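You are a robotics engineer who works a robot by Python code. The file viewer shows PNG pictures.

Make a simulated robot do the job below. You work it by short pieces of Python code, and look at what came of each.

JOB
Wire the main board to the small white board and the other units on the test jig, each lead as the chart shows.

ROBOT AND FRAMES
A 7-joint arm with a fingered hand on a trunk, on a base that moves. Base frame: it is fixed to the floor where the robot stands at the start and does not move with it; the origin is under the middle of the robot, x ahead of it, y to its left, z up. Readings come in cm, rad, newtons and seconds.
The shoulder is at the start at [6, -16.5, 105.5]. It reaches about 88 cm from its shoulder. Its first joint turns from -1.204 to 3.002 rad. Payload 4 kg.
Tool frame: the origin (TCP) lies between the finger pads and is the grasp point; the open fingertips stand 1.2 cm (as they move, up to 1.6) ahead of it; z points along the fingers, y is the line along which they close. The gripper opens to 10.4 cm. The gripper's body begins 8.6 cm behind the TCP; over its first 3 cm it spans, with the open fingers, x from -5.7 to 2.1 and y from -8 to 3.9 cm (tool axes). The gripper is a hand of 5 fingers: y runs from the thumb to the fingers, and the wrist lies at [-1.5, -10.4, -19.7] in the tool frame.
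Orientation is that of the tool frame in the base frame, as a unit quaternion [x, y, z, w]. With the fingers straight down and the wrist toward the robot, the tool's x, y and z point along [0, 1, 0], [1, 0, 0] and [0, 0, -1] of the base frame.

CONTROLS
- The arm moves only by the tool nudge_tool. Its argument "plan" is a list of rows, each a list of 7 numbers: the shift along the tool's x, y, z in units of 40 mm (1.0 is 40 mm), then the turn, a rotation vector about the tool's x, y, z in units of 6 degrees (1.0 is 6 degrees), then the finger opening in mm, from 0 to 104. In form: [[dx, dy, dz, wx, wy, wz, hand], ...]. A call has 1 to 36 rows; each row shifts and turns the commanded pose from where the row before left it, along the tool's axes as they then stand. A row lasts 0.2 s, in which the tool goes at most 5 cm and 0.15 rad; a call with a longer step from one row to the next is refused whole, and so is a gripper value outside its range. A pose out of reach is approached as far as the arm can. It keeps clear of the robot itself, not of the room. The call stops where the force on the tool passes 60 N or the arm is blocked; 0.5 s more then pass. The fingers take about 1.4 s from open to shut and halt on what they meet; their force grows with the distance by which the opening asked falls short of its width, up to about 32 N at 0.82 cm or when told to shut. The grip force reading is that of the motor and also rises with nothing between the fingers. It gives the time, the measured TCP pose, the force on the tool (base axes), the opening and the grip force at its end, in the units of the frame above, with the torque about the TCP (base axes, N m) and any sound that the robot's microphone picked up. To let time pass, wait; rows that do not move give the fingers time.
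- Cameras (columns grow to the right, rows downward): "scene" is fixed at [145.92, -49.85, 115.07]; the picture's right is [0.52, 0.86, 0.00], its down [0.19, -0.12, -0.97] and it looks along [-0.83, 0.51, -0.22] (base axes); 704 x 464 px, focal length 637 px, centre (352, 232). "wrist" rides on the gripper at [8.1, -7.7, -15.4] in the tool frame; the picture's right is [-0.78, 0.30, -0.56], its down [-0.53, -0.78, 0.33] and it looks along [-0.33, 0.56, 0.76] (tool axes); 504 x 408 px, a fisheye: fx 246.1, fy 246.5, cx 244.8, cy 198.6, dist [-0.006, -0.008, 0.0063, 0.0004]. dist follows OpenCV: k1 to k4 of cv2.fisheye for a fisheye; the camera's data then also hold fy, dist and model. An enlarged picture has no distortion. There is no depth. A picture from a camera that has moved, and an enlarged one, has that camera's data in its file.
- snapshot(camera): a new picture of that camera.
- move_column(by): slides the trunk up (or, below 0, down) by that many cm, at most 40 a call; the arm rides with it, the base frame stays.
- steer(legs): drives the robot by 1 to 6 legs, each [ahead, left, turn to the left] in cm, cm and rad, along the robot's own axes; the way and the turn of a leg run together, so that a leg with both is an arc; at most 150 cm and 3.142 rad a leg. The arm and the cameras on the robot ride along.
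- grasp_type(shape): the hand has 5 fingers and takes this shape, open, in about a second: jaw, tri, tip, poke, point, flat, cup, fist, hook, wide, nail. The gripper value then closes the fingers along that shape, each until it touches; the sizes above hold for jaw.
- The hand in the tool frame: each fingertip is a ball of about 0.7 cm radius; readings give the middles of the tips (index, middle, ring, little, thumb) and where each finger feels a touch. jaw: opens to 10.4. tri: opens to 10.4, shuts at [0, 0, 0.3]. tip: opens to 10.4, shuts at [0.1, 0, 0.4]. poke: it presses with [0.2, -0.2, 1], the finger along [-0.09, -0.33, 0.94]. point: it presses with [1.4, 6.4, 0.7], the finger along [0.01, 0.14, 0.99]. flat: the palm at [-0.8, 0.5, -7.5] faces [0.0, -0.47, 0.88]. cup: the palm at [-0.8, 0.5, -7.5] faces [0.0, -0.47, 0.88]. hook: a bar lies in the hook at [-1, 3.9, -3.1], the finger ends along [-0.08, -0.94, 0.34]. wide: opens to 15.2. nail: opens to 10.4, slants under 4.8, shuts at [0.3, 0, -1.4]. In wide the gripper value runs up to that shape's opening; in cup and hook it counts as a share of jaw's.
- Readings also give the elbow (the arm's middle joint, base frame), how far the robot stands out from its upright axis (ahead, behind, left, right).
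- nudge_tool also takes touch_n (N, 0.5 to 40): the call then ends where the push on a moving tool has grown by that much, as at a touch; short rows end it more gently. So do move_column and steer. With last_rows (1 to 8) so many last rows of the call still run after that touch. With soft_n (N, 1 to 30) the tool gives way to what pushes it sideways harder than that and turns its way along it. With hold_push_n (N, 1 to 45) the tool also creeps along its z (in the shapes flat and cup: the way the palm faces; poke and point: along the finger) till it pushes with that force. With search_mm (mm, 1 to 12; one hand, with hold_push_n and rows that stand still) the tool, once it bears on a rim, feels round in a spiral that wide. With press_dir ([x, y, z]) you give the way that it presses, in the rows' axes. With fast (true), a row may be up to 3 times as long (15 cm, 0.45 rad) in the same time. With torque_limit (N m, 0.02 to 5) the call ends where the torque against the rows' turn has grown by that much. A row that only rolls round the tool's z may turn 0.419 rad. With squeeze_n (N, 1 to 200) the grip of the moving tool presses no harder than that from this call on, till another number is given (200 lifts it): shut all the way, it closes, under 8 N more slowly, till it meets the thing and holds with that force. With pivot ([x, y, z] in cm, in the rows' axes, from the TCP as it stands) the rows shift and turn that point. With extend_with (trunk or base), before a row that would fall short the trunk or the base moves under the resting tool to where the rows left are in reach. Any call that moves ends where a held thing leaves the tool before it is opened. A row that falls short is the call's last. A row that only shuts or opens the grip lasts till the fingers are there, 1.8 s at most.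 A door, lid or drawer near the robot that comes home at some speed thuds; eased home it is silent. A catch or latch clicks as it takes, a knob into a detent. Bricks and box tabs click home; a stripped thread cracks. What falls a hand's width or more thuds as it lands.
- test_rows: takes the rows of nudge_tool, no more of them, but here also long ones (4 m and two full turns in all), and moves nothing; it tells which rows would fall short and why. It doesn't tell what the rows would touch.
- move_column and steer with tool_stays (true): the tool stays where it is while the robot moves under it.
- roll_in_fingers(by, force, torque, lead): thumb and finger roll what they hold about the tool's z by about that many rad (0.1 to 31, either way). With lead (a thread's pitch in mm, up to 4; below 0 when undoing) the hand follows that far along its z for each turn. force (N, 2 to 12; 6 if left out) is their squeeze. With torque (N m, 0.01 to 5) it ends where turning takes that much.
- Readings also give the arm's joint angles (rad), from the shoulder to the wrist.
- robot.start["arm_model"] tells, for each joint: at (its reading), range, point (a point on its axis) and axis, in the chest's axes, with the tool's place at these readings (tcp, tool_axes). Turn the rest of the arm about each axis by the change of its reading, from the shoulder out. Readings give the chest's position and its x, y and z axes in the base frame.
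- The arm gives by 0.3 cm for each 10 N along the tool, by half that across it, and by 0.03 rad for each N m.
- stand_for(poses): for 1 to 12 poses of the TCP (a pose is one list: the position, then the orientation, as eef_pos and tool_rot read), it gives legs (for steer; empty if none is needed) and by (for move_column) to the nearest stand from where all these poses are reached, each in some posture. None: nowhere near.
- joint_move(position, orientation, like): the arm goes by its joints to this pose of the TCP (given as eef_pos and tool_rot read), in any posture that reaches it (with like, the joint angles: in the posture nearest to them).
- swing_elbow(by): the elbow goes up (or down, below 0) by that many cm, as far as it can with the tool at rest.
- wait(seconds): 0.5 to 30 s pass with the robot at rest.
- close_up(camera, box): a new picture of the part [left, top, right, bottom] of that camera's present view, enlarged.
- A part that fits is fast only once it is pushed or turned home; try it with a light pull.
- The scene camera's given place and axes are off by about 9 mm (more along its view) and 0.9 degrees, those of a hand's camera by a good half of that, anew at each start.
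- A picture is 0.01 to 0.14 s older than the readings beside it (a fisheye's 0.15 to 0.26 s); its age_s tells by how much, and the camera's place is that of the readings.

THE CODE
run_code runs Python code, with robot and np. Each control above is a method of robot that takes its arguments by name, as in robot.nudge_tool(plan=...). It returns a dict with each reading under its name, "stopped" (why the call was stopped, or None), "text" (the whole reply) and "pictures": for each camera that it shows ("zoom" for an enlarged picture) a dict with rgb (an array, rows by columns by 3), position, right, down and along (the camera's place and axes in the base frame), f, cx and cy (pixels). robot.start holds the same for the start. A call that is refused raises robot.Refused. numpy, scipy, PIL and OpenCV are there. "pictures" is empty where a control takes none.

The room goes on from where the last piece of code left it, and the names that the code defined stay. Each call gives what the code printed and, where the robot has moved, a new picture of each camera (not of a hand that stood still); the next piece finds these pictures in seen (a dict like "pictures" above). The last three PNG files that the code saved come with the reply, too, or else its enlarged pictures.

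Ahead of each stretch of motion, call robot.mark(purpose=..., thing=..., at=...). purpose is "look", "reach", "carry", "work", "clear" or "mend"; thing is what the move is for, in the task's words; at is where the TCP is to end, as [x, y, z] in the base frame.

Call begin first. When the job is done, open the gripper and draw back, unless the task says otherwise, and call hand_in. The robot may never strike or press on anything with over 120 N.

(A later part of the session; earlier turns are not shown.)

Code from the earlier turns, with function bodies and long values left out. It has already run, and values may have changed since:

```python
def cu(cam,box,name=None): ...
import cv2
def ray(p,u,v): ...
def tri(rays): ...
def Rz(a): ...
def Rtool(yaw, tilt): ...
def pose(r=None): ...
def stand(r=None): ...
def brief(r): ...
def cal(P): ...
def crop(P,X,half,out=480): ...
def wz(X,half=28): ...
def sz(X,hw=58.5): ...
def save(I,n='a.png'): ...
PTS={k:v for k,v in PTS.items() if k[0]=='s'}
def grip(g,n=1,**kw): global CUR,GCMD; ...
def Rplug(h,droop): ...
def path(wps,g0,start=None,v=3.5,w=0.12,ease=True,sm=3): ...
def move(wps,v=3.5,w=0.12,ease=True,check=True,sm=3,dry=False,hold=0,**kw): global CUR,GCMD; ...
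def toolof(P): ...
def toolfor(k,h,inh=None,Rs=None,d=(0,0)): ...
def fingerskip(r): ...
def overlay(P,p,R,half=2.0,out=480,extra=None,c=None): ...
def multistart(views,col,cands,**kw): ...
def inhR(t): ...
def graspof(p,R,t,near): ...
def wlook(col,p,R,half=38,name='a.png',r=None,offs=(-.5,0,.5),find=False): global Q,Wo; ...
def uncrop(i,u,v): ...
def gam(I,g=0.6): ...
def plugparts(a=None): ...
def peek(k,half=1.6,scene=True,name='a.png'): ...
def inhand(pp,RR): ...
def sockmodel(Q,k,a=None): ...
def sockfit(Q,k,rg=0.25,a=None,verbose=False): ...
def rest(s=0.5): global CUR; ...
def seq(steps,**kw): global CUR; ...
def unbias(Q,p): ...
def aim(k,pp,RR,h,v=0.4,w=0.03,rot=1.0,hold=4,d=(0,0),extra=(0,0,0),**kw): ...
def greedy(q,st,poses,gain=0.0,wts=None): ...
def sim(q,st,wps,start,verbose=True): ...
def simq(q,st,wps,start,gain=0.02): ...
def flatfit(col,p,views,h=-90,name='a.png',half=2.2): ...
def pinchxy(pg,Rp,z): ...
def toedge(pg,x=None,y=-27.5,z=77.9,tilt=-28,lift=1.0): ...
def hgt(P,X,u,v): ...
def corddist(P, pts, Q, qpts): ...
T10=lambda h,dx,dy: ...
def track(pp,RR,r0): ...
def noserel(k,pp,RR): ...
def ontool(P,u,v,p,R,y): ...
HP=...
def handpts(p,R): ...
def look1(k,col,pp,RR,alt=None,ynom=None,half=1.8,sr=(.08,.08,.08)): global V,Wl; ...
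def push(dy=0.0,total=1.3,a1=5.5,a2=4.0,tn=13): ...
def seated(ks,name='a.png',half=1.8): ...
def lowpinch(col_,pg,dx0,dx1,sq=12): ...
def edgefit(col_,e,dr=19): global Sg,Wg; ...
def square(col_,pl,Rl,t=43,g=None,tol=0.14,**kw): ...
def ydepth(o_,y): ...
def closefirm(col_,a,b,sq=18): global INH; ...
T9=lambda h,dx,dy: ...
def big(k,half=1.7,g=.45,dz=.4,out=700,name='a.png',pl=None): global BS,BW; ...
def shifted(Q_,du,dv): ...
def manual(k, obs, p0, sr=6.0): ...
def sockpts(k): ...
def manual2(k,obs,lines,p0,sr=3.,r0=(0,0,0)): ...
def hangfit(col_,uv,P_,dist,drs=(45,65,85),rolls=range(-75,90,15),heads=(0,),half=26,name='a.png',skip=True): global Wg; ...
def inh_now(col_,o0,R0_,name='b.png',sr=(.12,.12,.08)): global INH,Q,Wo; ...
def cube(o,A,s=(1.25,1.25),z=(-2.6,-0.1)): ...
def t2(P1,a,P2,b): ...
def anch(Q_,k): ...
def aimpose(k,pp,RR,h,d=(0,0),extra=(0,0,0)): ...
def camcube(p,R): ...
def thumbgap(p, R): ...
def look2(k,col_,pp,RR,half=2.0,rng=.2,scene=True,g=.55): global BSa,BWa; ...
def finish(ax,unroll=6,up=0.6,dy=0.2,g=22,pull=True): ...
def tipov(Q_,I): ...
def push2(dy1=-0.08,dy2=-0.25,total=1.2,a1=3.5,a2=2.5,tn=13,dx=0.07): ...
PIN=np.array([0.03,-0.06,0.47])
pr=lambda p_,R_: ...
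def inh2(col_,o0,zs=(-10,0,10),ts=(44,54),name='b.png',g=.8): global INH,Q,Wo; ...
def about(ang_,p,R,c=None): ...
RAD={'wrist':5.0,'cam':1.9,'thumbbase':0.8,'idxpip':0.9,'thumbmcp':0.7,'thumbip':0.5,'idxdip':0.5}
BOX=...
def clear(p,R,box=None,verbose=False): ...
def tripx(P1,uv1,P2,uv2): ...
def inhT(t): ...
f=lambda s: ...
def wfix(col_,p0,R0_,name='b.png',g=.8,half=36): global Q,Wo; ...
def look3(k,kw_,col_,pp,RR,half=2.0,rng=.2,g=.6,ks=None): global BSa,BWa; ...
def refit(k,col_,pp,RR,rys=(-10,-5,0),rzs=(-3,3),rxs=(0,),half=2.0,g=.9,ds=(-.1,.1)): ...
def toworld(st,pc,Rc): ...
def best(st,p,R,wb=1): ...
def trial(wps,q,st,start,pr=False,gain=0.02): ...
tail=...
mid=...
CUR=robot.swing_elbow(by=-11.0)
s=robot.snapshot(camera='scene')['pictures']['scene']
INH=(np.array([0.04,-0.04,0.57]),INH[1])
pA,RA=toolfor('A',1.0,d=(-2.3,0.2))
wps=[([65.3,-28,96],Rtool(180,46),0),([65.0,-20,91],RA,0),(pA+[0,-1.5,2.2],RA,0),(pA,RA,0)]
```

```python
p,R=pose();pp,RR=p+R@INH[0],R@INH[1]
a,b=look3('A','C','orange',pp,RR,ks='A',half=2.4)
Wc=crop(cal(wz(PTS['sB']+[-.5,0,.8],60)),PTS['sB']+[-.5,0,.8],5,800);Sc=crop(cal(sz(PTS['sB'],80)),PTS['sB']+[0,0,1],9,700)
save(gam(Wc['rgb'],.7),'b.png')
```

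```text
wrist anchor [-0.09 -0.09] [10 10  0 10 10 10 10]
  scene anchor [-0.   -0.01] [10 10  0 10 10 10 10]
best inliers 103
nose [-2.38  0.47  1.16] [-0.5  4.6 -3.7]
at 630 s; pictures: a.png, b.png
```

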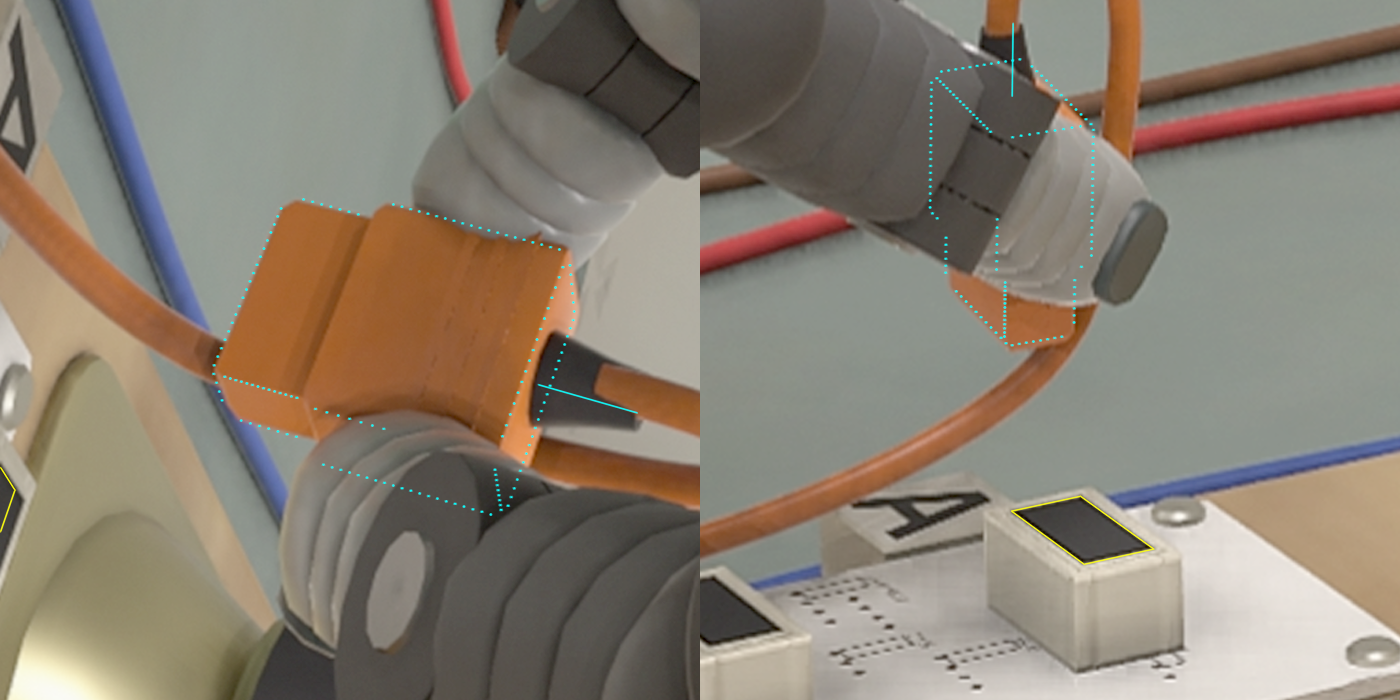

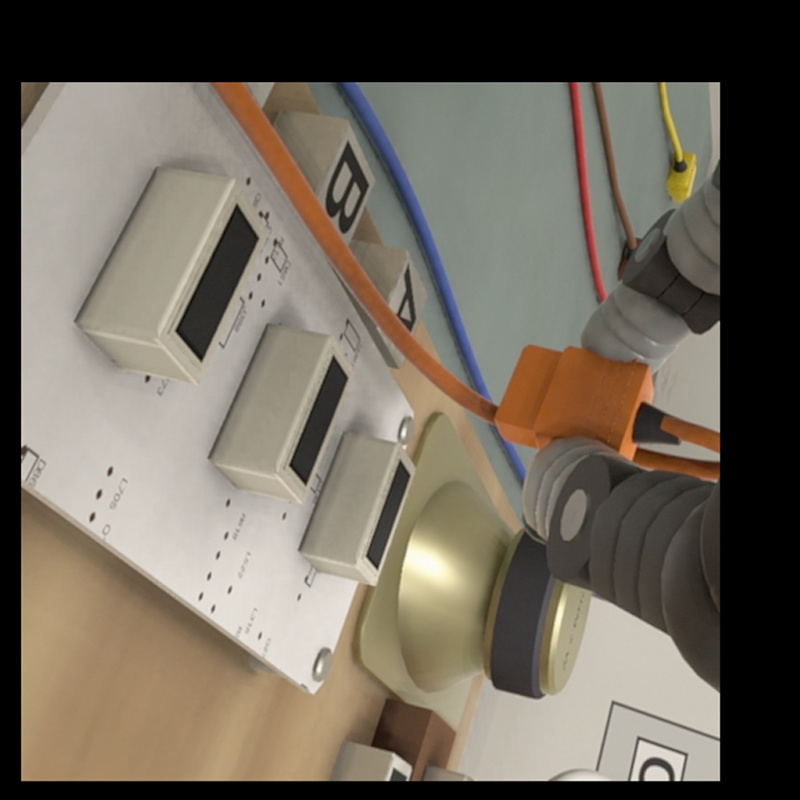

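```python
wps=[(*aimpose('A',a,b,0.4,d=(-2.1,3.0)),0),(*aimpose('A',a,b,0.4,d=(-0.6,3.0)),0),(*aimpose('A',a,b,0.55,d=(0.1,1.6)),0),(*aimpose('A',a,b,0.6,d=(0,0)),0)]
for w_ in wps:print(w_[0],clear(w_[0],w_[1]),camcube(w_[0],w_[1])[:,2].min())
p,R=pose();INH=(R.T@(a-p),R.T@b);print(INH)
move(wps,v=0.9,w=0.04,sm=2,hold=3,check=False,touch_n=3)
p,R=pose();pp,RR=p+R@INH[0],R@INH[1]
a,b=look3('A','B','orange',pp,RR,ks='A',half=2.2)
```

```text
[65.51 -9.33 83.18] [(np.float64(2.09), 'thumbip'), (np.float64(2.95), 'idxdip'), (np.float64(3.39), 'thumbmcp')] 85.64546473527889
[67.01 -9.33 83.18] [(np.float64(2.28), 'thumbip'), (np.float64(2.39), 'idxdip'), (np.float64(3.93), 'idxpip')] 85.64546473527889
[ 67.71 -10.73  83.33] [(np.float64(2.17), 'idxdip'), (np.float64(2.73), 'thumbip'), (np.float64(3.87), 'idxpip')] 85.79546473527888
[ 67.61 -12.33  83.38] [(np.float64(2.27), 'idxdip'), (np.float64(2.72), 'thumbip'), (np.float64(3.94), 'idxpip')] 85.84546473527888
(array([0.05, 0.02, 0.51]), array([[ 0.02,  0.64,  0.77],
       [-1.  ,  0.01,  0.02],
       [ 0.  , -0.77,  0.64]]))
t 633.2 pos [67.59, -12.46, 83.24] rot [0.648, -0.632, -0.295, -0.306] F [-0.6, -0.4, -0.7] T [0.01, 0.0, 0.03] gap 1.25 grip 10.1 stopped None
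    ['mean force: [-0.08, 0.18, 0.07]', 'touch: [[0.19, 0.81, 0.38], -, -, -, [-0.01, -0.8, 0.37]]', "joints allow a turn about the tool's z of: [1.745, -2.269]"]
  wrist anchor [-0.    0.06] [10 10  0 10 10 10 10]
  scene anchor [-0. -0.] [10 10  0 10 10 10 10]
best inliers 108
nose [0.02 0.06 0.41] [ 1.8 -1.1 -0.3]
at 633 s; pictures: scene, wrist, a.png
```

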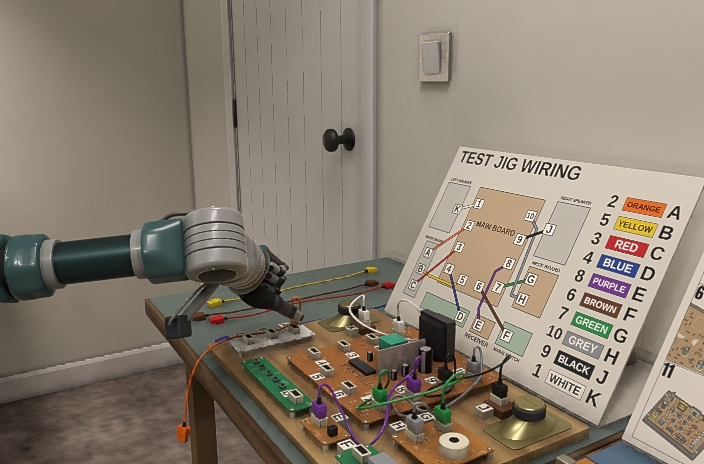

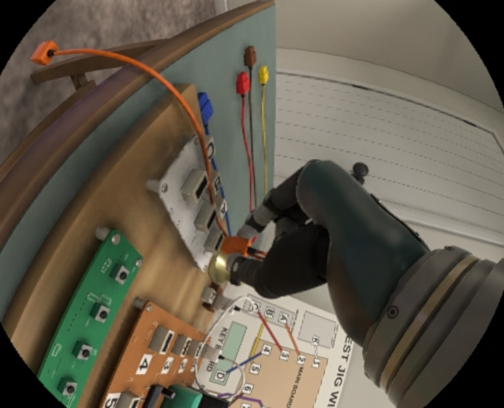

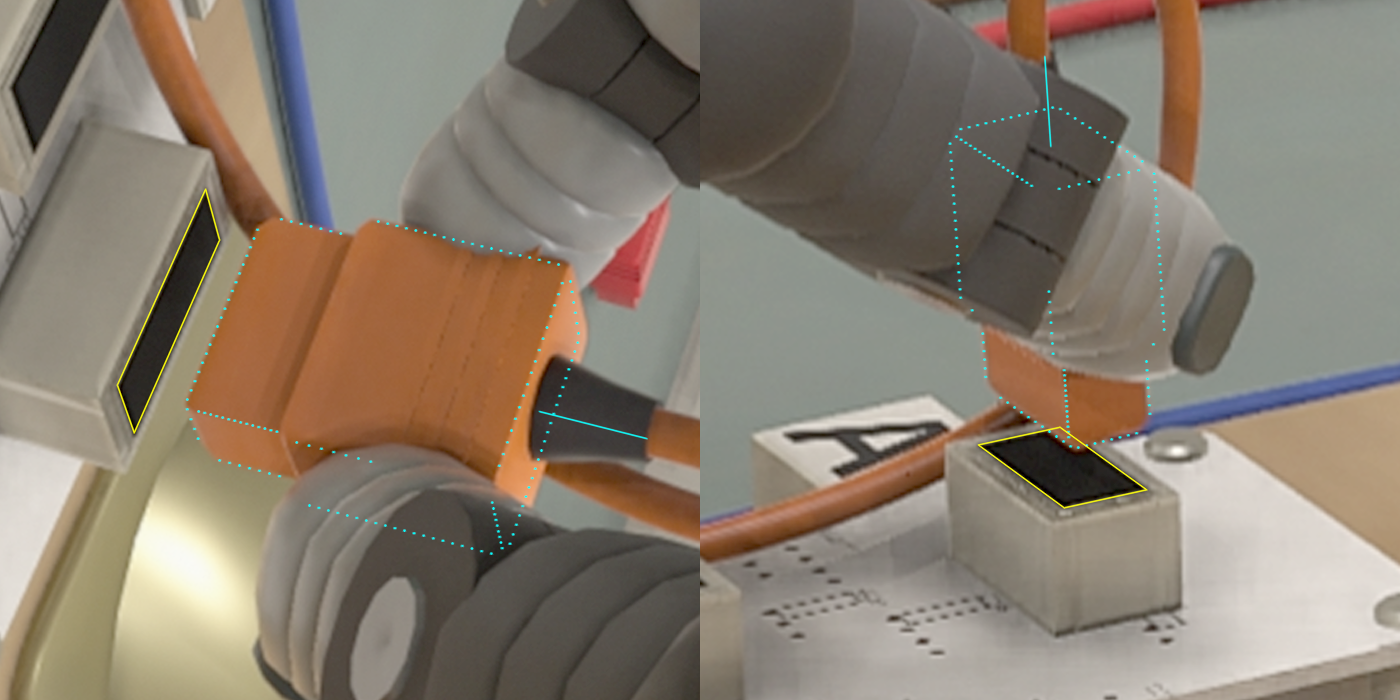

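```python
robot.mark(purpose='work',thing='orange plug into socket A',at=[67.55,-12.5,82.2])
p,R=pose();INH=(R.T@(a-p),R.T@b)
p1,R1=aimpose('A',a,b,0.15,d=(-0.03,0.0),extra=(0,1,0));print(p1-p)
move([(p1,R1,0)],v=0.15,w=0.02,ease=False,check=False,hold=1,touch_n=3.5)
if not CUR['stopped']:seq([([0,0,-0.6],None,5),([0,0,0],None,2)],touch_n=3.5)
if CUR['stopped']:rest()
p,R=pose();pp,RR=p+R@INH[0],R@INH[1];print(noserel('A',pp,RR),CUR['fingertips'][0],CUR['fingertips'][4])
a,b=look3('A','B','orange',pp,RR,ks='B',half=2.0)
```

```text
[ 0.02 -0.   -0.25]
t 634.2 pos [67.61, -12.33, 83.21] rot [0.65, -0.64, -0.297, -0.28] F [-1.4, 1.1, -1.0] T [0.01, -0.01, 0.0] gap 1.25 grip 10.1 stopped None
    ['touch: [[0.09, 0.9, 0.39], -, -, -, [0.13, -0.77, 0.32]]', "joints allow a turn about the tool's z of: [1.745, -2.443]"]
t 636.0 pos [67.65, -12.37, 82.72] rot [0.65, -0.64, -0.297, -0.28] F [-0.2, 0.4, 1.0] T [-0.01, -0.01, 0.01] gap 1.25 grip 10.7 stopped stopped in row 6: the force on the tool changed by as much as was asked; the commanded pose now lies on the row's line, as far along as the tool got
    ['touch: [[0.17, 0.88, 0.42], -, -, -, [-0.05, -0.79, 0.33]]', "joints allow a turn about the tool's z of: [1.745, -2.443]", "stopped in row 6: the force on the tool changed by as much as was asked; the commanded pose now lies on the row's line, as far along as the tool got"]
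t 636.5 pos [67.66, -12.37, 82.72] rot [0.65, -0.64, -0.298, -0.281] F [-1.9, -0.1, 0.9] T [0.0, 0.02, 0.0] gap 1.25 grip 10.0 stopped None
    ['mean force: [-0.73, 0.29, 1.22]', 'touch: [[0.22, 0.74, 0.45], -, -, -, [-0.01, -0.84, 0.31]]']
[ 0.01  0.08 -0.12] [0.12, 1.19, 0.39] [-0.03, -1.34, 0.34]
  wrist anchor [0.12 0.11] [10 10  0 10 10 10 10]
  scene anchor [-0.01 -0.  ] [ 9 10  0 10 10 10 10]
best inliers 83
nose [ 0.   -0.04 -0.04] [-2.6  0.3  2.1]
at 637 s; pictures: scene, wrist, a.png
```

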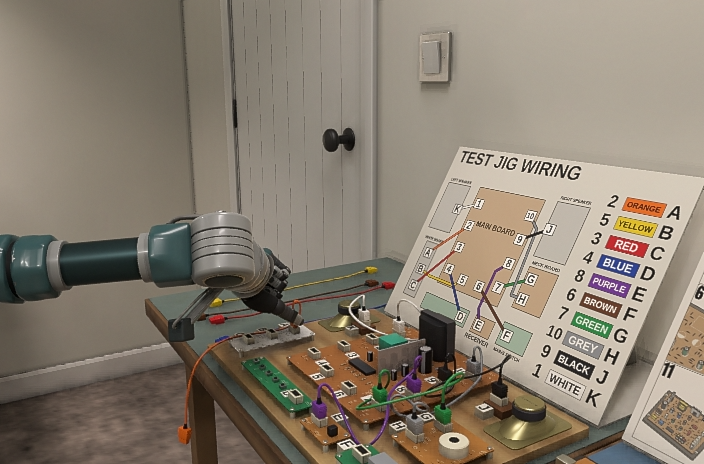

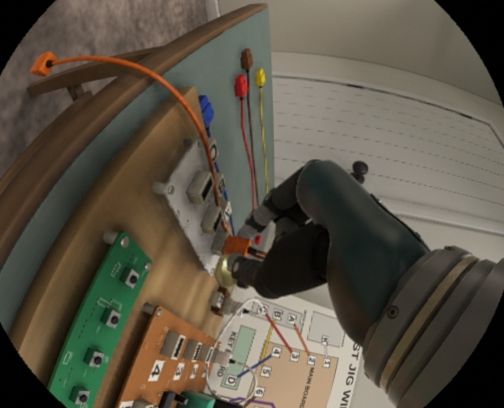

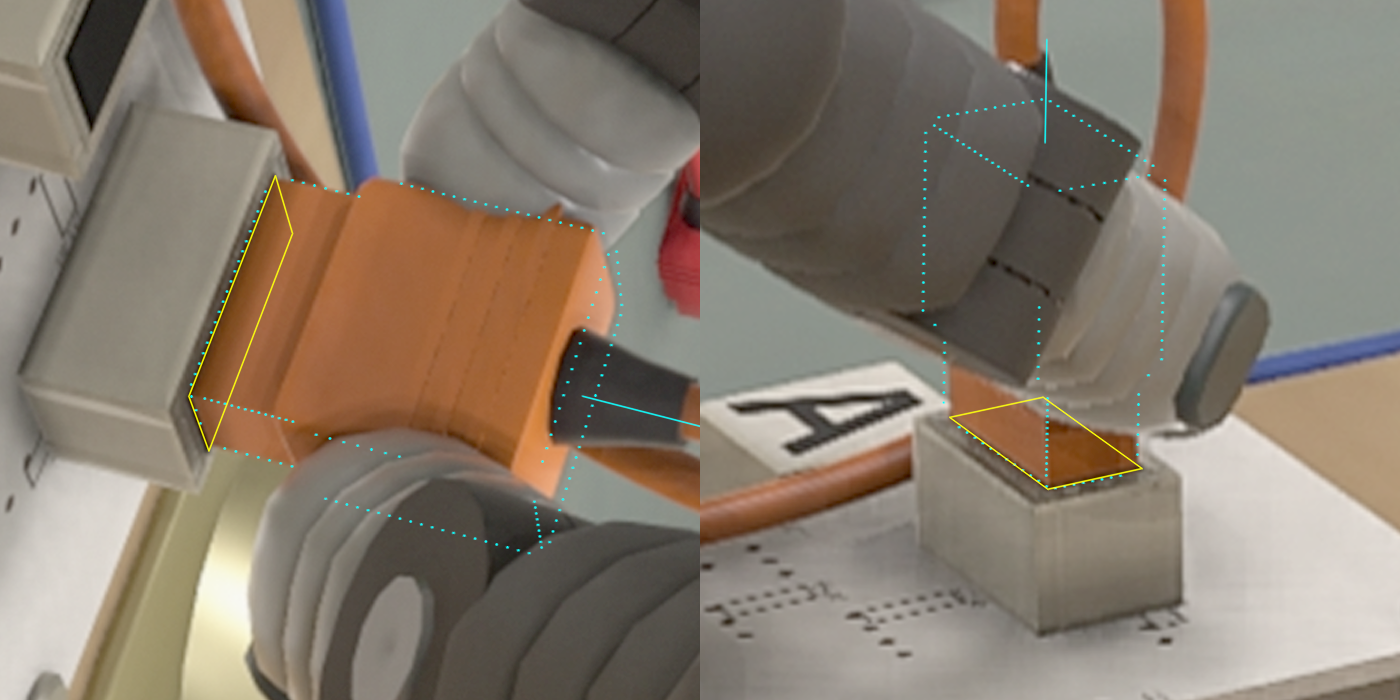

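```python
grip(0,squeeze_n=12)
ax=push2(dy1=-0.07,dy2=-0.22,total=1.2,a1=4,a2=2)
print(CUR['text'][-600:])
peek('A',half=1.8)
```

```text
t 637.1 pos [67.67, -12.36, 82.75] rot [0.649, -0.641, -0.298, -0.282] F [-1.5, 0.3, 1.0] T [-0.02, 0.02, 0.02] gap 1.18 grip 12.0 stopped None
    ['mean force: [-1.08, 0.35, 1.27]', 'touch: [[0.05, 0.82, 0.45], -, -, -, [0.03, -0.74, 0.35]]', "joints allow a turn about the tool's z of: [1.745, -2.443]"]
t 639.7 pos [67.71, -12.64, 81.97] rot [-0.62, 0.667, 0.323, 0.26] F [-1.4, 1.4, 10.4] T [0.01, 0.0, 0.01] gap 1.1 grip 11.9 stopped None
    ['mean force: [-0.93, 1.57, 10.17]', 'touch: [[0.0, 0.88, 0.3], -, -, -, [-0.13, -0.73, 0.36]]', "joints allow a turn about the tool's z of: [1.745, -2.443]", 'heard: snap']
tips [0.17 1.23 0.41] [-0.21 -1.18  0.19]
pe: tip
fingertips: [[0.17, 1.23, 0.41], [-0.78, -0.22, -5.9], [-2.48, -0.4, -6.61], [-3.7, -0.53, -7.07], [-0.21, -1.18, 0.19]]
touch: [[0.0, 0.88, 0.3], -, -, -, [-0.13, -0.73, 0.36]]
joint angles: [-0.047, 0.384, 0.466, 1.447, -1.707, 1.316, 0.719]
elbow: [63.53, -55.2, 96.45]
joints allow a turn about the tool's z of: [1.745, -2.443]
trunk travel left (down, up): [-77.3, 13.7]
robot x, y, heading: [33.67, -61.41, 1.571]
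stands out: [50.2, 24.0, 24.0, 51.9]
chest position: [34.11, -61.34, 127.77]
chest axes: [[-0.004, 1.0, -0.0004], [-1.0, -0.004, 0.0022], [0.0022, 0.0004, 1.0]]
heard: snap
at 640 s; pictures: scene, wrist, a.png
```

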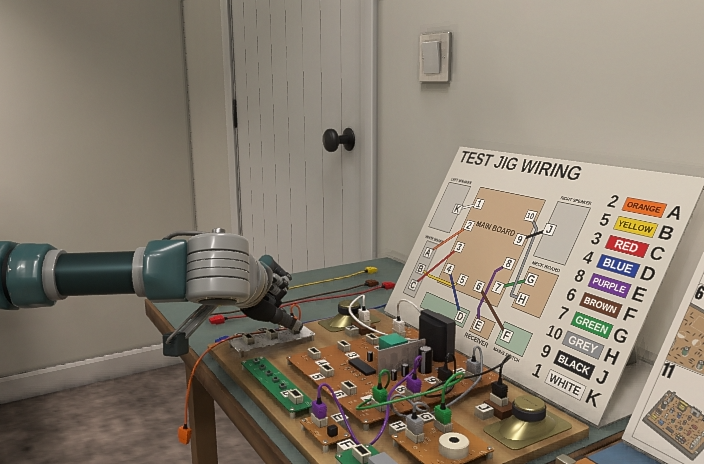

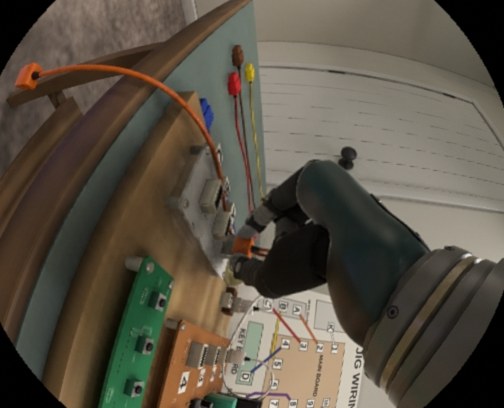

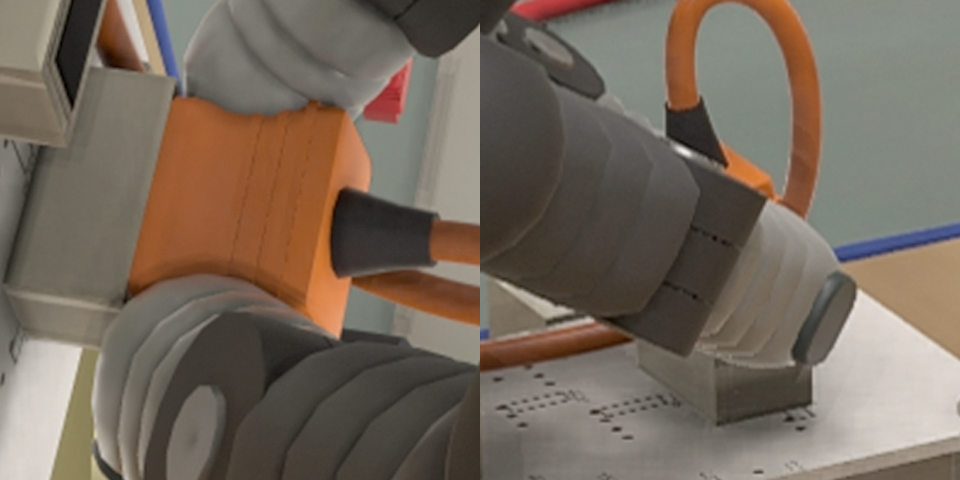

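```python
finish(ax,unroll=5,up=0.55,dy=0.2,g=20)
W_=robot.snapshot(camera='wrist')['pictures']['wrist'];S_=robot.snapshot(camera='scene')['pictures']['scene']
def redblob(P,box,f):
    I=P['rgb'].astype(float)[box[1]:box[3],box[0]:box[2]];m=f(I).astype(np.uint8);m=cv2.erode(m,np.ones((5,5),np.uint8));v,u=np.nonzero(m);return u.mean()+box[0],v.mean()+box[1]
fo=lambda I:(I[...,0]>150)&(I[...,0]>1.6*I[...,1])&(I[...,1]>1.5*I[...,2])
uw=redblob(W_,(0,20,110,130),fo);us=redblob(S_,(160,410,210,460),fo);print(uw,us)
X,e=tri([ray(cal(W_),*uw),ray(cal(S_),*us)]);print(X,e)
Wg=cal(wz(X,30));Sg=cal(sz(X))
save(np.hstack([gam(crop(Wg,X,3,600)['rgb'],.7),gam(crop(Sg,X,3,600)['rgb'],.7)]))
```

```text
t 641.2 pos [67.75, -12.57, 82.01] rot [-0.643, 0.646, 0.302, 0.278] F [-1.3, 1.5, 4.5] T [0.02, 0.04, 0.02] gap 1.11 grip 11.8 stopped None
    ['mean force: [-0.79, 1.3, 4.22]', 'touch: [[0.17, 0.75, 0.4], -, -, -, [-0.02, -0.77, 0.3]]', "joints allow a turn about the tool's z of: [1.745, -2.443]"]
t 642.1 pos [67.81, -12.49, 82.22] rot [-0.644, 0.646, 0.302, 0.276] F [-1.0, 2.6, -0.5] T [0.0, -0.05, 0.01] gap 1.1 grip 11.6 stopped None
    ['mean force: [-1.17, 1.77, 0.61]', 'touch: [[0.12, 0.76, 0.3], -, -, -, [0.07, -0.83, 0.28]]', "joints allow a turn about the tool's z of: [1.745, -2.443]"]
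pull [-1.17, 1.77, 0.61]
t 643.6 pos [67.62, -12.64, 82.27] rot [-0.644, 0.646, 0.301, 0.276] F [-0.5, 0.6, -0.3] T [0.0, 0.01, 0.01] gap 1.75 grip 0.0 stopped None
    ['mean force: [-0.35, 0.53, 0.02]', "joints allow a turn about the tool's z of: [1.745, -2.443]"]
(np.float64(42.36363636363637), np.float64(65.20454545454545)) (np.float64(182.57894736842104), np.float64(433.6842105263158))
[ 65.77 -28.48  68.05] [np.float64(0.03310934236785527), np.float64(0.033109342367849896)]
at 644 s; pictures: scene, wrist, a.png
```

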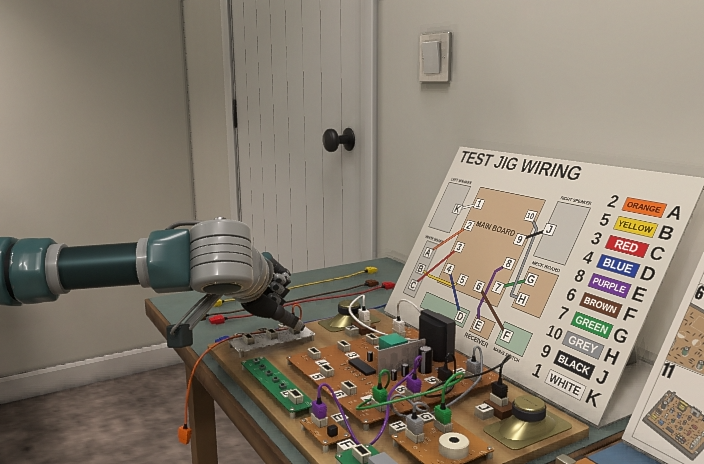

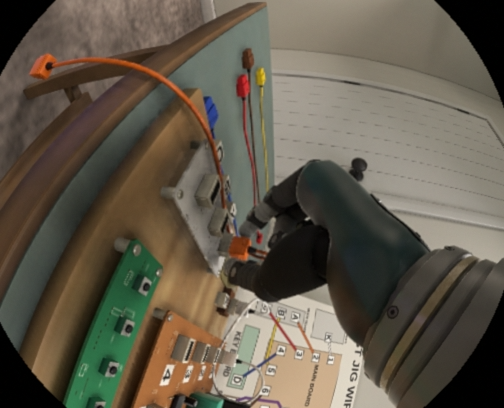

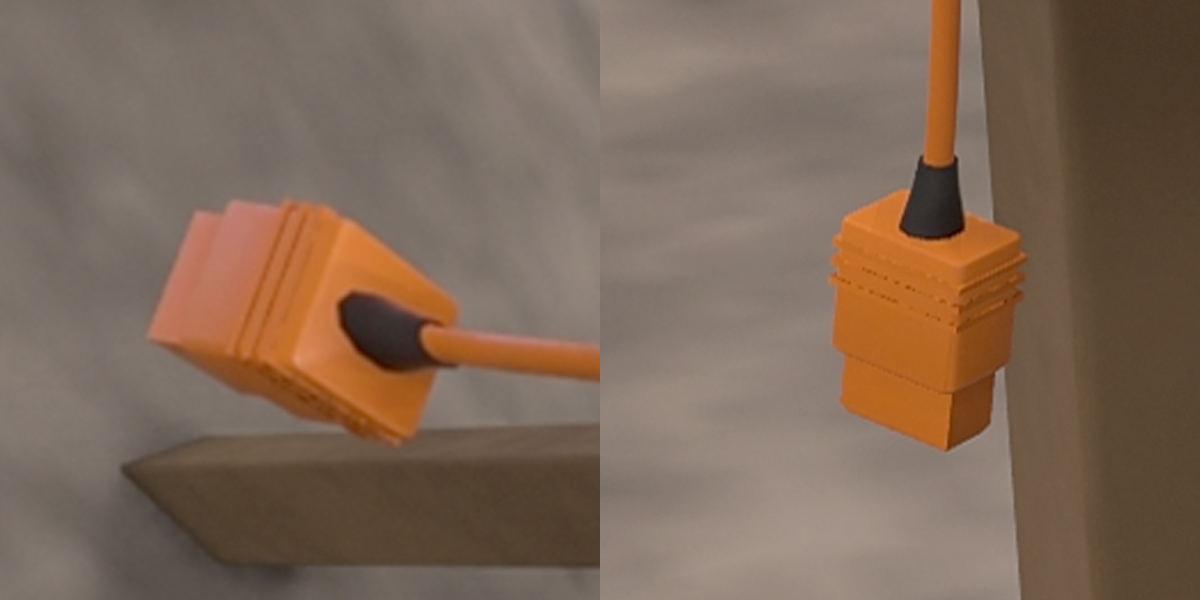

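```python
cands=[(X,Rplug(-90,dr)@Rz(np.radians(ro))) for dr in (82,90) for ro in range(-90,90,15)]
a,b=multistart([Wg,Sg],'orange',cands,sp=(1,1,1),sr=(.25,.25,.25),rngs=(.4,.25,.15,.08))
print(a,b.T.round(2),'x heading',np.degrees(np.arctan2(b[1,0],b[0,0])))
save(np.hstack([gam(overlay(V_,a,b,2.6,500),.7) for V_ in(Wg,Sg)]))
print(BOX);print(HP,RAD)
for t in (40,44.5,50,55):
  for near in (Rtool(220,45),):
    gp,gR,Rl=graspof(a,b,t,near);print(t,gp,'yaw',np.degrees(np.arctan2(gR[1,1],gR[0,1]))%360,clear(gp,gR))
  pS,RS_=toolfor('2',-0.65,inh=(PIN,inhR(t)));print('   socket2',clear(pS,RS_),camcube(pS,RS_).min(0).round(1),camcube(pS,RS_).max(0).round(1))
```

```text
best inliers 162
[ 65.7  -28.25  68.02] [[ 0.85  0.52 -0.08]
 [ 0.52 -0.85  0.07]
 [-0.03 -0.1  -0.99]] x heading 31.261122381487343
[((34.6, -25.45, 74.3), (140, 40, 77.96)), ((63, -23.2, 77), (106, 5, 79.1)), ((64.9, -22.5, 79), (70.5, -9, 80.3)), ((71.8, -22.6, 79), (88.3, -18.8, 80.85)), ((66.6, -19.6, 79), (68.6, -11.4, 81.05)), ((90.7, -21.3, 79), (92.7, -19, 84.5)), ((89.5, -22.7, 79), (106, -18, 80.3))]
{'ringlow': (-3.3, 1, -2.7), 'ringlow2': (-3.6, 2.8, -2.9), 'litlow': (-4.9, 1, -3.4), 'litlow2': (-5.3, 2.7, -3.7), 'litback': (-5.8, 2.5, -4.8), 'litmcp': (-5.7, 3.0, -8), 'midlow': (-1.5, 2.8, -3.0), 'idxpip': (0.3, 3.9, -3.0), 'thumbbase': (2.2, -5, -7), 'cam': (np.float64(8.06812758347567), np.float64(-7.692040132363527), np.float64(-15.375578209356059)), 'wrist': (-1.5, -10.4, -19.7), 'thumbip': (0.9, -2.6, -1.7), 'thumbmcp': (1.3, -4.3, -4.2), 'idxdip': (0.75, 2.55, -0.95), 'midpip': (-1.21, 3.46, -3.0), 'ringpip': (-2.9, 3.2, -3.4), 'litpip': (-4.6, 2.9, -4.2)} {'wrist': 5.0, 'cam': 1.9, 'thumbbase': 0.8, 'idxpip': 0.9, 'thumbmcp': 0.7, 'thumbip': 0.5, 'idxdip': 0.5, 'midpip': 0.85, 'ringpip':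 0.8, 'litpip': 0.75}
40 [ 65.81 -28.48  68.42] yaw 211.26112238148733 [(np.float64(1.06), 'neck'), (np.float64(1.67), 'litlow'), (np.float64(2.4), 'litlow2')]
   socket2 [(np.float64(2.78), 'idxdip'), (np.float64(3.26), 'thumbip'), (np.float64(4.06), 'idxpip')] [ 83.  -23.5  87.6] [ 86.7 -19.8  90.7]
44.5 [ 65.83 -28.51  68.4 ] yaw 211.26112238148733 [(np.float64(1.73), 'neck'), (np.float64(2.07), 'litlow'), (np.float64(2.83), 'litlow2')]
   socket2 [(np.float64(2.66), 'idxdip'), (np.float64(3.09), 'thumbip'), (np.float64(3.82), 'idxpip')] [ 83.  -24.   86.2] [ 86.7 -20.4  89.4]
50 [ 65.84 -28.54  68.37] yaw 211.26112238148733 [(np.float64(2.57), 'litlow'), (np.float64(2.6), 'neck'), (np.float64(3.38), 'litlow2')]
   socket2 [(np.float64(2.52), 'idxdip'), (np.float64(2.88), 'thumbip'), (np.float64(3.03), 'cam')] [ 83.  -24.4  84.5] [ 86.7 -21.   87.6]
55 [ 65.86 -28.56  68.34] yaw 211.26112238148733 [(np.float64(3.04), 'litlow'), (np.float64(3.38), 'neck'), (np.float64(3.85), 'ringlow')]
   socket2 [(np.float64(1.51), 'cam'), (np.float64(2.38), 'idxdip'), (np.float64(2.69), 'thumbip')] [ 83.  -24.6  82.9] [ 86.7 -21.4  86. ]
at 644 s; pictures: a.png
```

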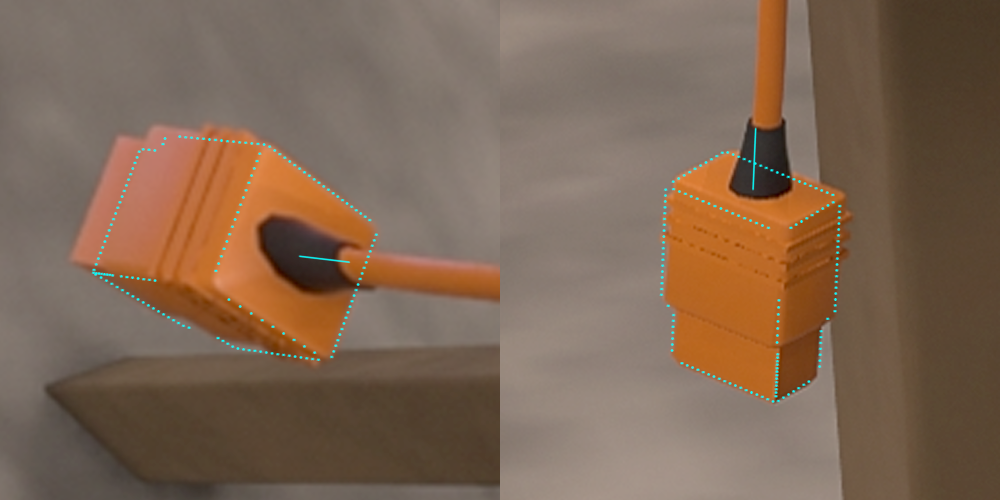

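```python
gp,gR,Rl=graspof(a,b,46,Rtool(215,45));pl=a.copy()
p,R=pose();pre=gp-gR[:,2]*3.0
wps=[(p-R[:,2]*2.2+[0,0,1.2],R,24),([69,-22,88],Rtool(185,48),28),([70.5,-33,84],Rtool(195,52),30),(gp+[3.5,-6.5,5.5],gR,30),(pre,gR,30)]
for dz in (0,-8,-14):
    st=list(stand());q=CUR['joint angles'];st2=list(st);st2[3]+=dz
    q2=greedy(q,st2,[(p,R,0)]*5,0)[-1];print(dz,q2.round(2));qe=trial(wps+[(gp,gR,0)],q2,st2,pose())
    pS,RS_=toolfor('2',0.3,inh=(PIN,inhR(46)))
    back=[(gp+[0,-2,10],gR,0),([70,-30,90],Rtool(195,46),0),([74,-15,93],RS_,0),(pS,RS_,0)];trial(back,qe,st2,(gp,gR))
print(min(clear(x[0],x[1])[0] for x in path(wps,20,v=1)[3:]))
move(wps,dry=True)
```

```text
0 [-0.05  0.4   0.43  1.48 -1.75  1.31  0.73]
[-0.14  0.57  0.15  1.05 -1.54  1.53  0.09] margin 0.40 step 0.12 minq6 1.31
[ 0.28  0.75 -0.    0.98 -1.42  1.17  0.59] margin 0.48 step 0.16 minq6 1.14
-8 [-0.06  0.46  0.47  1.69 -1.75  1.39  0.95]
[-0.29  0.62  0.28  1.39 -1.49  1.58  0.32] margin 0.31 step 0.12 minq6 1.38
[ 0.23  0.88  0.    1.21 -1.37  1.17  0.81] margin 0.43 step 0.13 minq6 1.15
-14 [-0.03  0.52  0.5   1.8  -1.72  1.45  1.1 ]
[-0.35  0.64  0.38  1.58 -1.45  1.64  0.48] margin 0.23 step 0.12 minq6 1.44
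[ 0.24  1.01 -0.03  1.32 -1.29  1.15  0.93] margin 0.37 step 0.17 minq6 1.13
(np.float64(3.5), 'idxdip')
ok 14
at 644 s; pictures: scene, wrist
```

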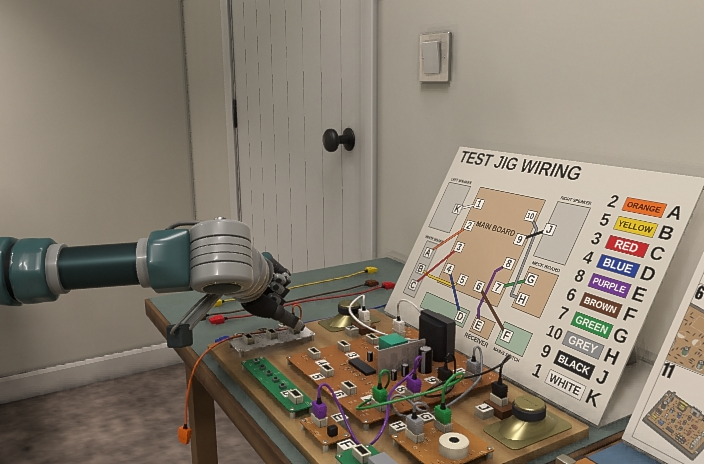

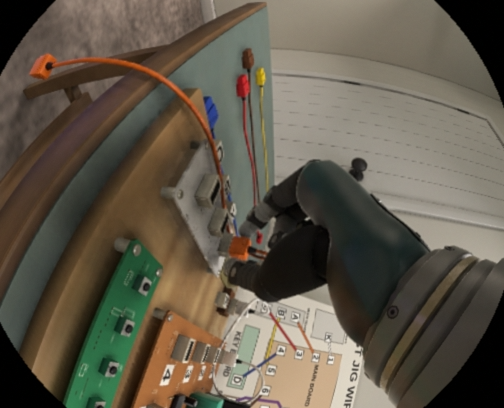

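```python
robot.mark(purpose='reach',thing='orange lead, second plug',at=[float(x) for x in gp])
move(wps,v=2.6,sm=3,hold=3)
print(CUR['joint angles'])
Wg=cal(wz(pl,34));Sg=cal(sz(pl))
a,b=multistart([Wg,Sg],'orange',[(pl+[dx,dy,0],Rl@Rz(np.radians(ro))) for dx in(-.2,.2) for dy in(-.2,.2) for ro in(-8,0,8)],sp=(.8,.8,.8),sr=(.15,.15,.15),skip=fingerskip(CUR))
print(a,b.T.round(2),'x heading',np.degrees(np.arctan2(b[1,0],b[0,0])))
save(np.hstack([gam(overlay(V_,a,b,2.6,500),.7) for V_ in(Wg,Sg)]))
```

```text
t 648.0 pos [67.3, -30.12, 70.67] rot [0.805, -0.47, -0.331, -0.145] F [-0.5, -0.6, 0.1] T [-0.01, 0.0, 0.04] gap 2.84 grip 0.1 stopped None
    ['mean force: [-0.11, 0.06, -0.42]', "joints allow a turn about the tool's z of: [2.967, -2.094]"]
[-0.201, 0.51, 0.353, 1.164, -1.656, 1.662, 0.136]
best inliers 151
[ 65.72 -28.2   68.05] [[ 0.85  0.52 -0.06]
 [ 0.52 -0.84  0.16]
 [ 0.04 -0.17 -0.98]] x heading 31.505994309148647
at 648 s; pictures: scene, wrist, a.png
```

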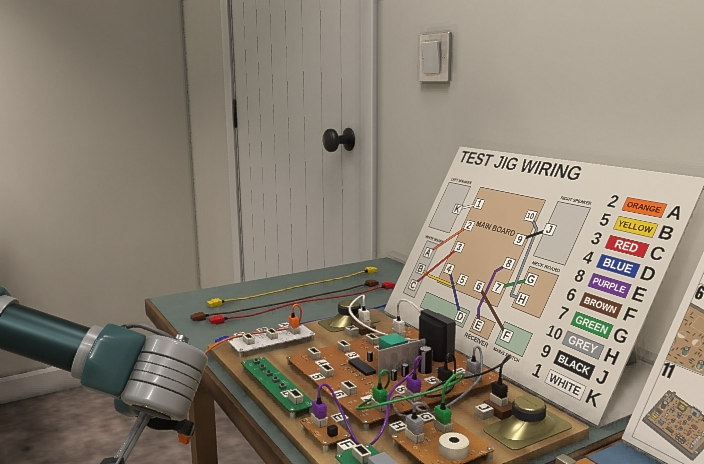

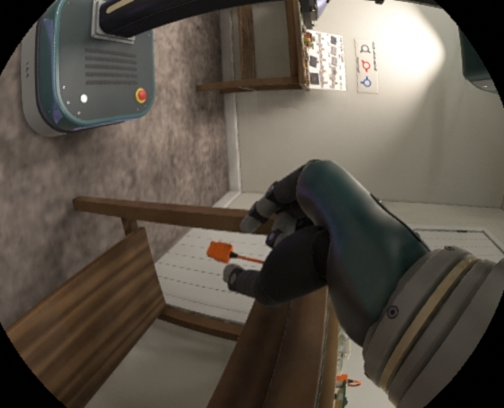

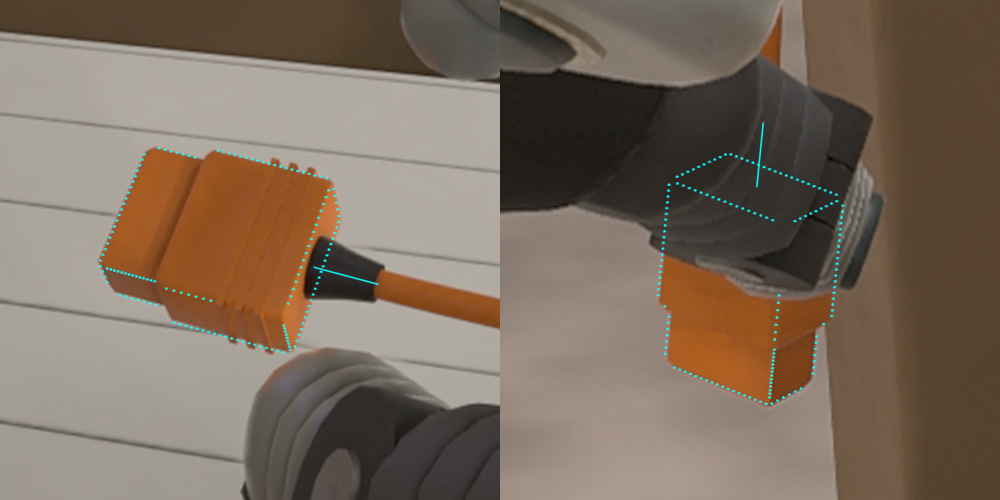

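```python
gp,gR,Rl=graspof(a,b,45.5,pose()[1]);print(gp,clear(gp,gR));pl=a.copy()
move([(gp-gR[:,2]*1.2,gR,28),(gp,gR,26)],v=0.6,w=0.05,ease=False,hold=4,check=False,touch_n=3)
a,b,o_,Ri_=wfix('orange',pl,Rl)
a2,b2,o2,Ri2=wlook('orange',pl,Rl,offs=(-.3,0,.3),name='a.png')
print(CUR['fingertips'][0],CUR['fingertips'][4])
```

```text
[ 65.82 -28.43  68.45] [(np.float64(1.08), 'neck'), (np.float64(1.66), 'litlow'), (np.float64(2.39), 'litlow2')]
t 650.2 pos [65.68, -28.23, 68.43] rot [0.826, -0.471, -0.283, -0.127] F [0.5, 0.0, -0.2] T [-0.02, -0.02, 0.01] gap 2.53 grip 0.1 stopped None
    ['mean force: [0.13, 0.22, -0.05]', "joints allow a turn about the tool's z of: [2.443, -2.094]"]
best inliers 78
[ 65.9  -27.79  68.17] in tool [-0.17 -0.49  0.32] axes [[0.04, -1.0, 0.0], [0.76, 0.03, -0.65], [0.65, 0.03, 0.76]]
best inliers 93
[ 65.15 -27.33  67.78] droop 80.3 head 36.1 roll -5.1 in tool [-0.56 -0.12  1.12] axes x [-0.05 -1.    0.07] z [0.7  0.02 0.71]
[0.03, 2.08, 0.46] [0.08, -2.09, 0.21]
at 650 s; pictures: scene, wrist, b.png, a.png
```

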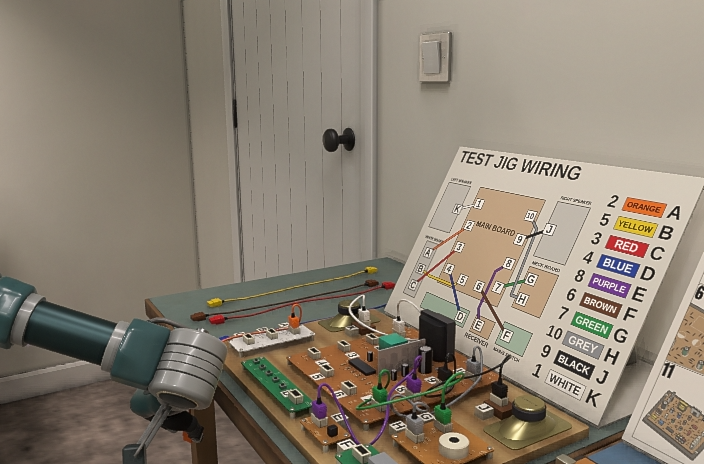

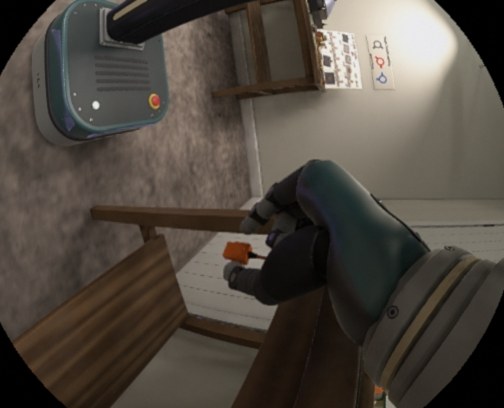

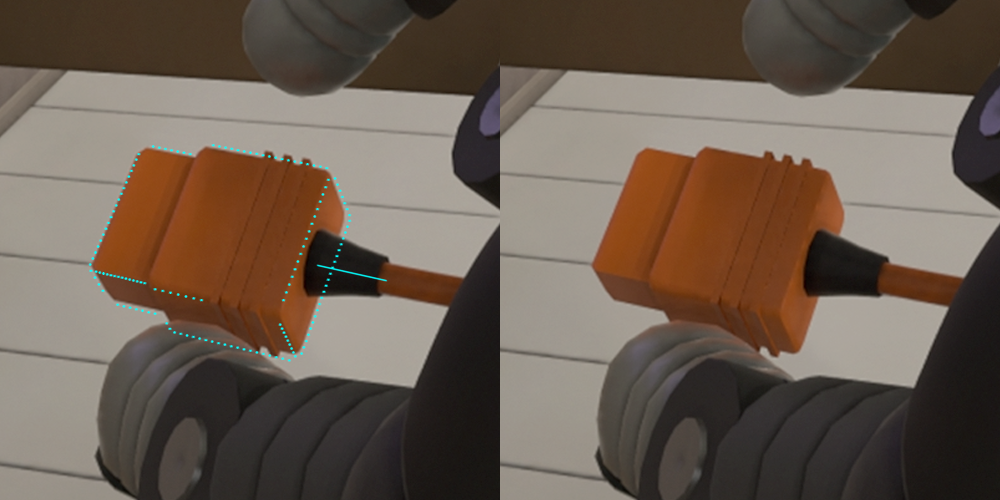

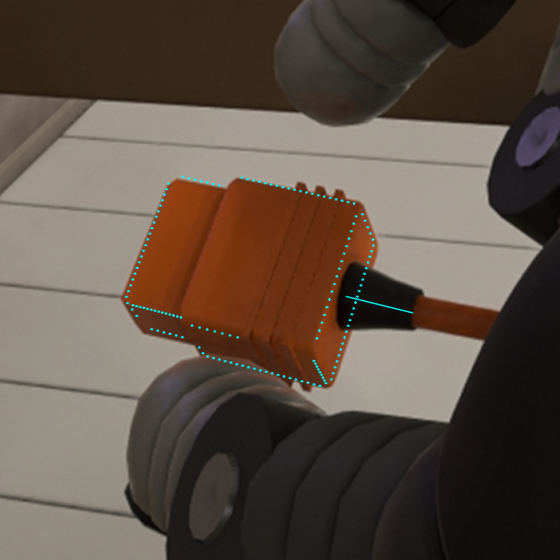

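```python
for i in range(2):
    Wg=cal(wz(a2,34));Sg=cal(sz(a2))
    a,b=multistart([Wg,Sg],'orange',[(x_+[dx,dy,0],b2) for x_ in(a2,a) for dx in(-.2,.2) for dy in(-.2,.2)],sp=(.8,.8,.8),sr=(.15,.15,.15),skip=fingerskip(CUR))
    tp_,tR_=toolof(Wg) if 'position' in Wg and False else pose()
    print(a,b.T.round(2).tolist(),'in tool',tR_.T@(a-tp_),(tR_.T@b).T.round(2).tolist())
save(np.hstack([gam(overlay(V_,a,b,3.6,600),.6) for V_ in(Wg,Sg)]))
W2=cu('wrist',[210,190,330,300]);save(gam(W2['rgb'],.5),'b.png')
```

```text
best inliers 123
[ 65.51 -27.52  67.95] [[0.86, 0.51, -0.06], [0.51, -0.85, 0.12], [0.01, -0.13, -0.99]] in tool [-0.29 -0.25  0.78] [[0.02, -1.0, -0.01], [0.73, 0.02, -0.68], [0.68, 0.01, 0.73]]
best inliers 125
[ 65.5  -27.52  67.95] [[0.86, 0.51, -0.06], [0.51, -0.85, 0.12], [0.01, -0.14, -0.99]] in tool [-0.29 -0.25  0.79] [[0.02, -1.0, -0.01], [0.73, 0.02, -0.68], [0.68, 0.01, 0.73]]
at 650 s; pictures: a.png, b.png
```

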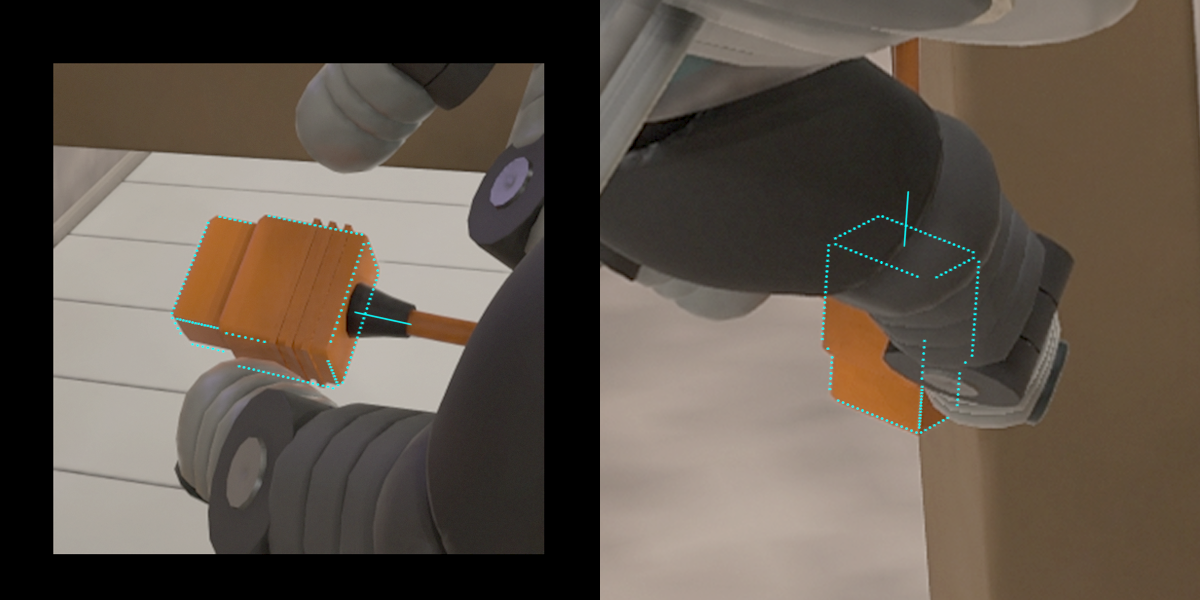

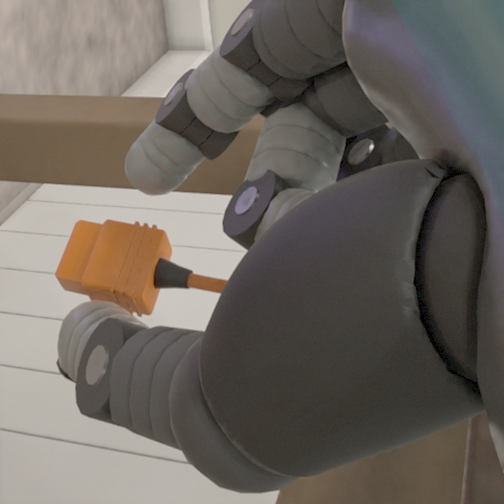

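```python
gp,gR,Rl=graspof(pl,Rl,49.5,pose()[1]);print(gp,pose()[0])
move([(gp,gR,26)],v=0.3,w=0.04,ease=False,hold=6,check=False,touch_n=3)
def two(col_,a,b,name='a.png',half=2.8):
    global Wg,Sg
    Wo=wz(a,34);Wg=cal(Wo);Sg=cal(sz(a))
    a,b=multistart([Wg,Sg],col_,[(a+[dx,dy,0],b) for dx in(-.2,.2) for dy in(-.2,.2)],sp=(.8,.8,.8),sr=(.15,.15,.15),skip=fingerskip(CUR))
    tp_,tR_=toolof(Wo);print(a,b.T.round(2).tolist(),'in tool',tR_.T@(a-tp_),(tR_.T@b).T.round(2).tolist())
    save(np.hstack([gam(overlay(V_,a,b,half,500),.6) for V_ in(Wg,Sg)]),name);return a,b
a,b=two('orange',pl,Rl)
```

```text
[ 65.83 -28.45  68.43] [ 65.68 -28.23  68.43]
t 652.0 pos [65.82, -28.6, 68.32] rot [0.814, -0.467, -0.314, -0.144] F [0.6, 0.0, 0.1] T [0.0, 0.0, 0.03] gap 2.53 grip 0.1 stopped None
    ['mean force: [-0.02, -0.03, 0.06]', "joints allow a turn about the tool's z of: [2.618, -2.094]"]
best inliers 120
[ 65.9  -28.12  68.17] [[0.86, 0.51, -0.04], [0.5, -0.84, 0.19], [0.06, -0.18, -0.98]] in tool [-0.1  -0.25  0.3 ] [[0.0, -1.0, -0.03], [0.63, 0.02, -0.78], [0.78, -0.02, 0.63]]
at 652 s; pictures: scene, wrist, a.png
```

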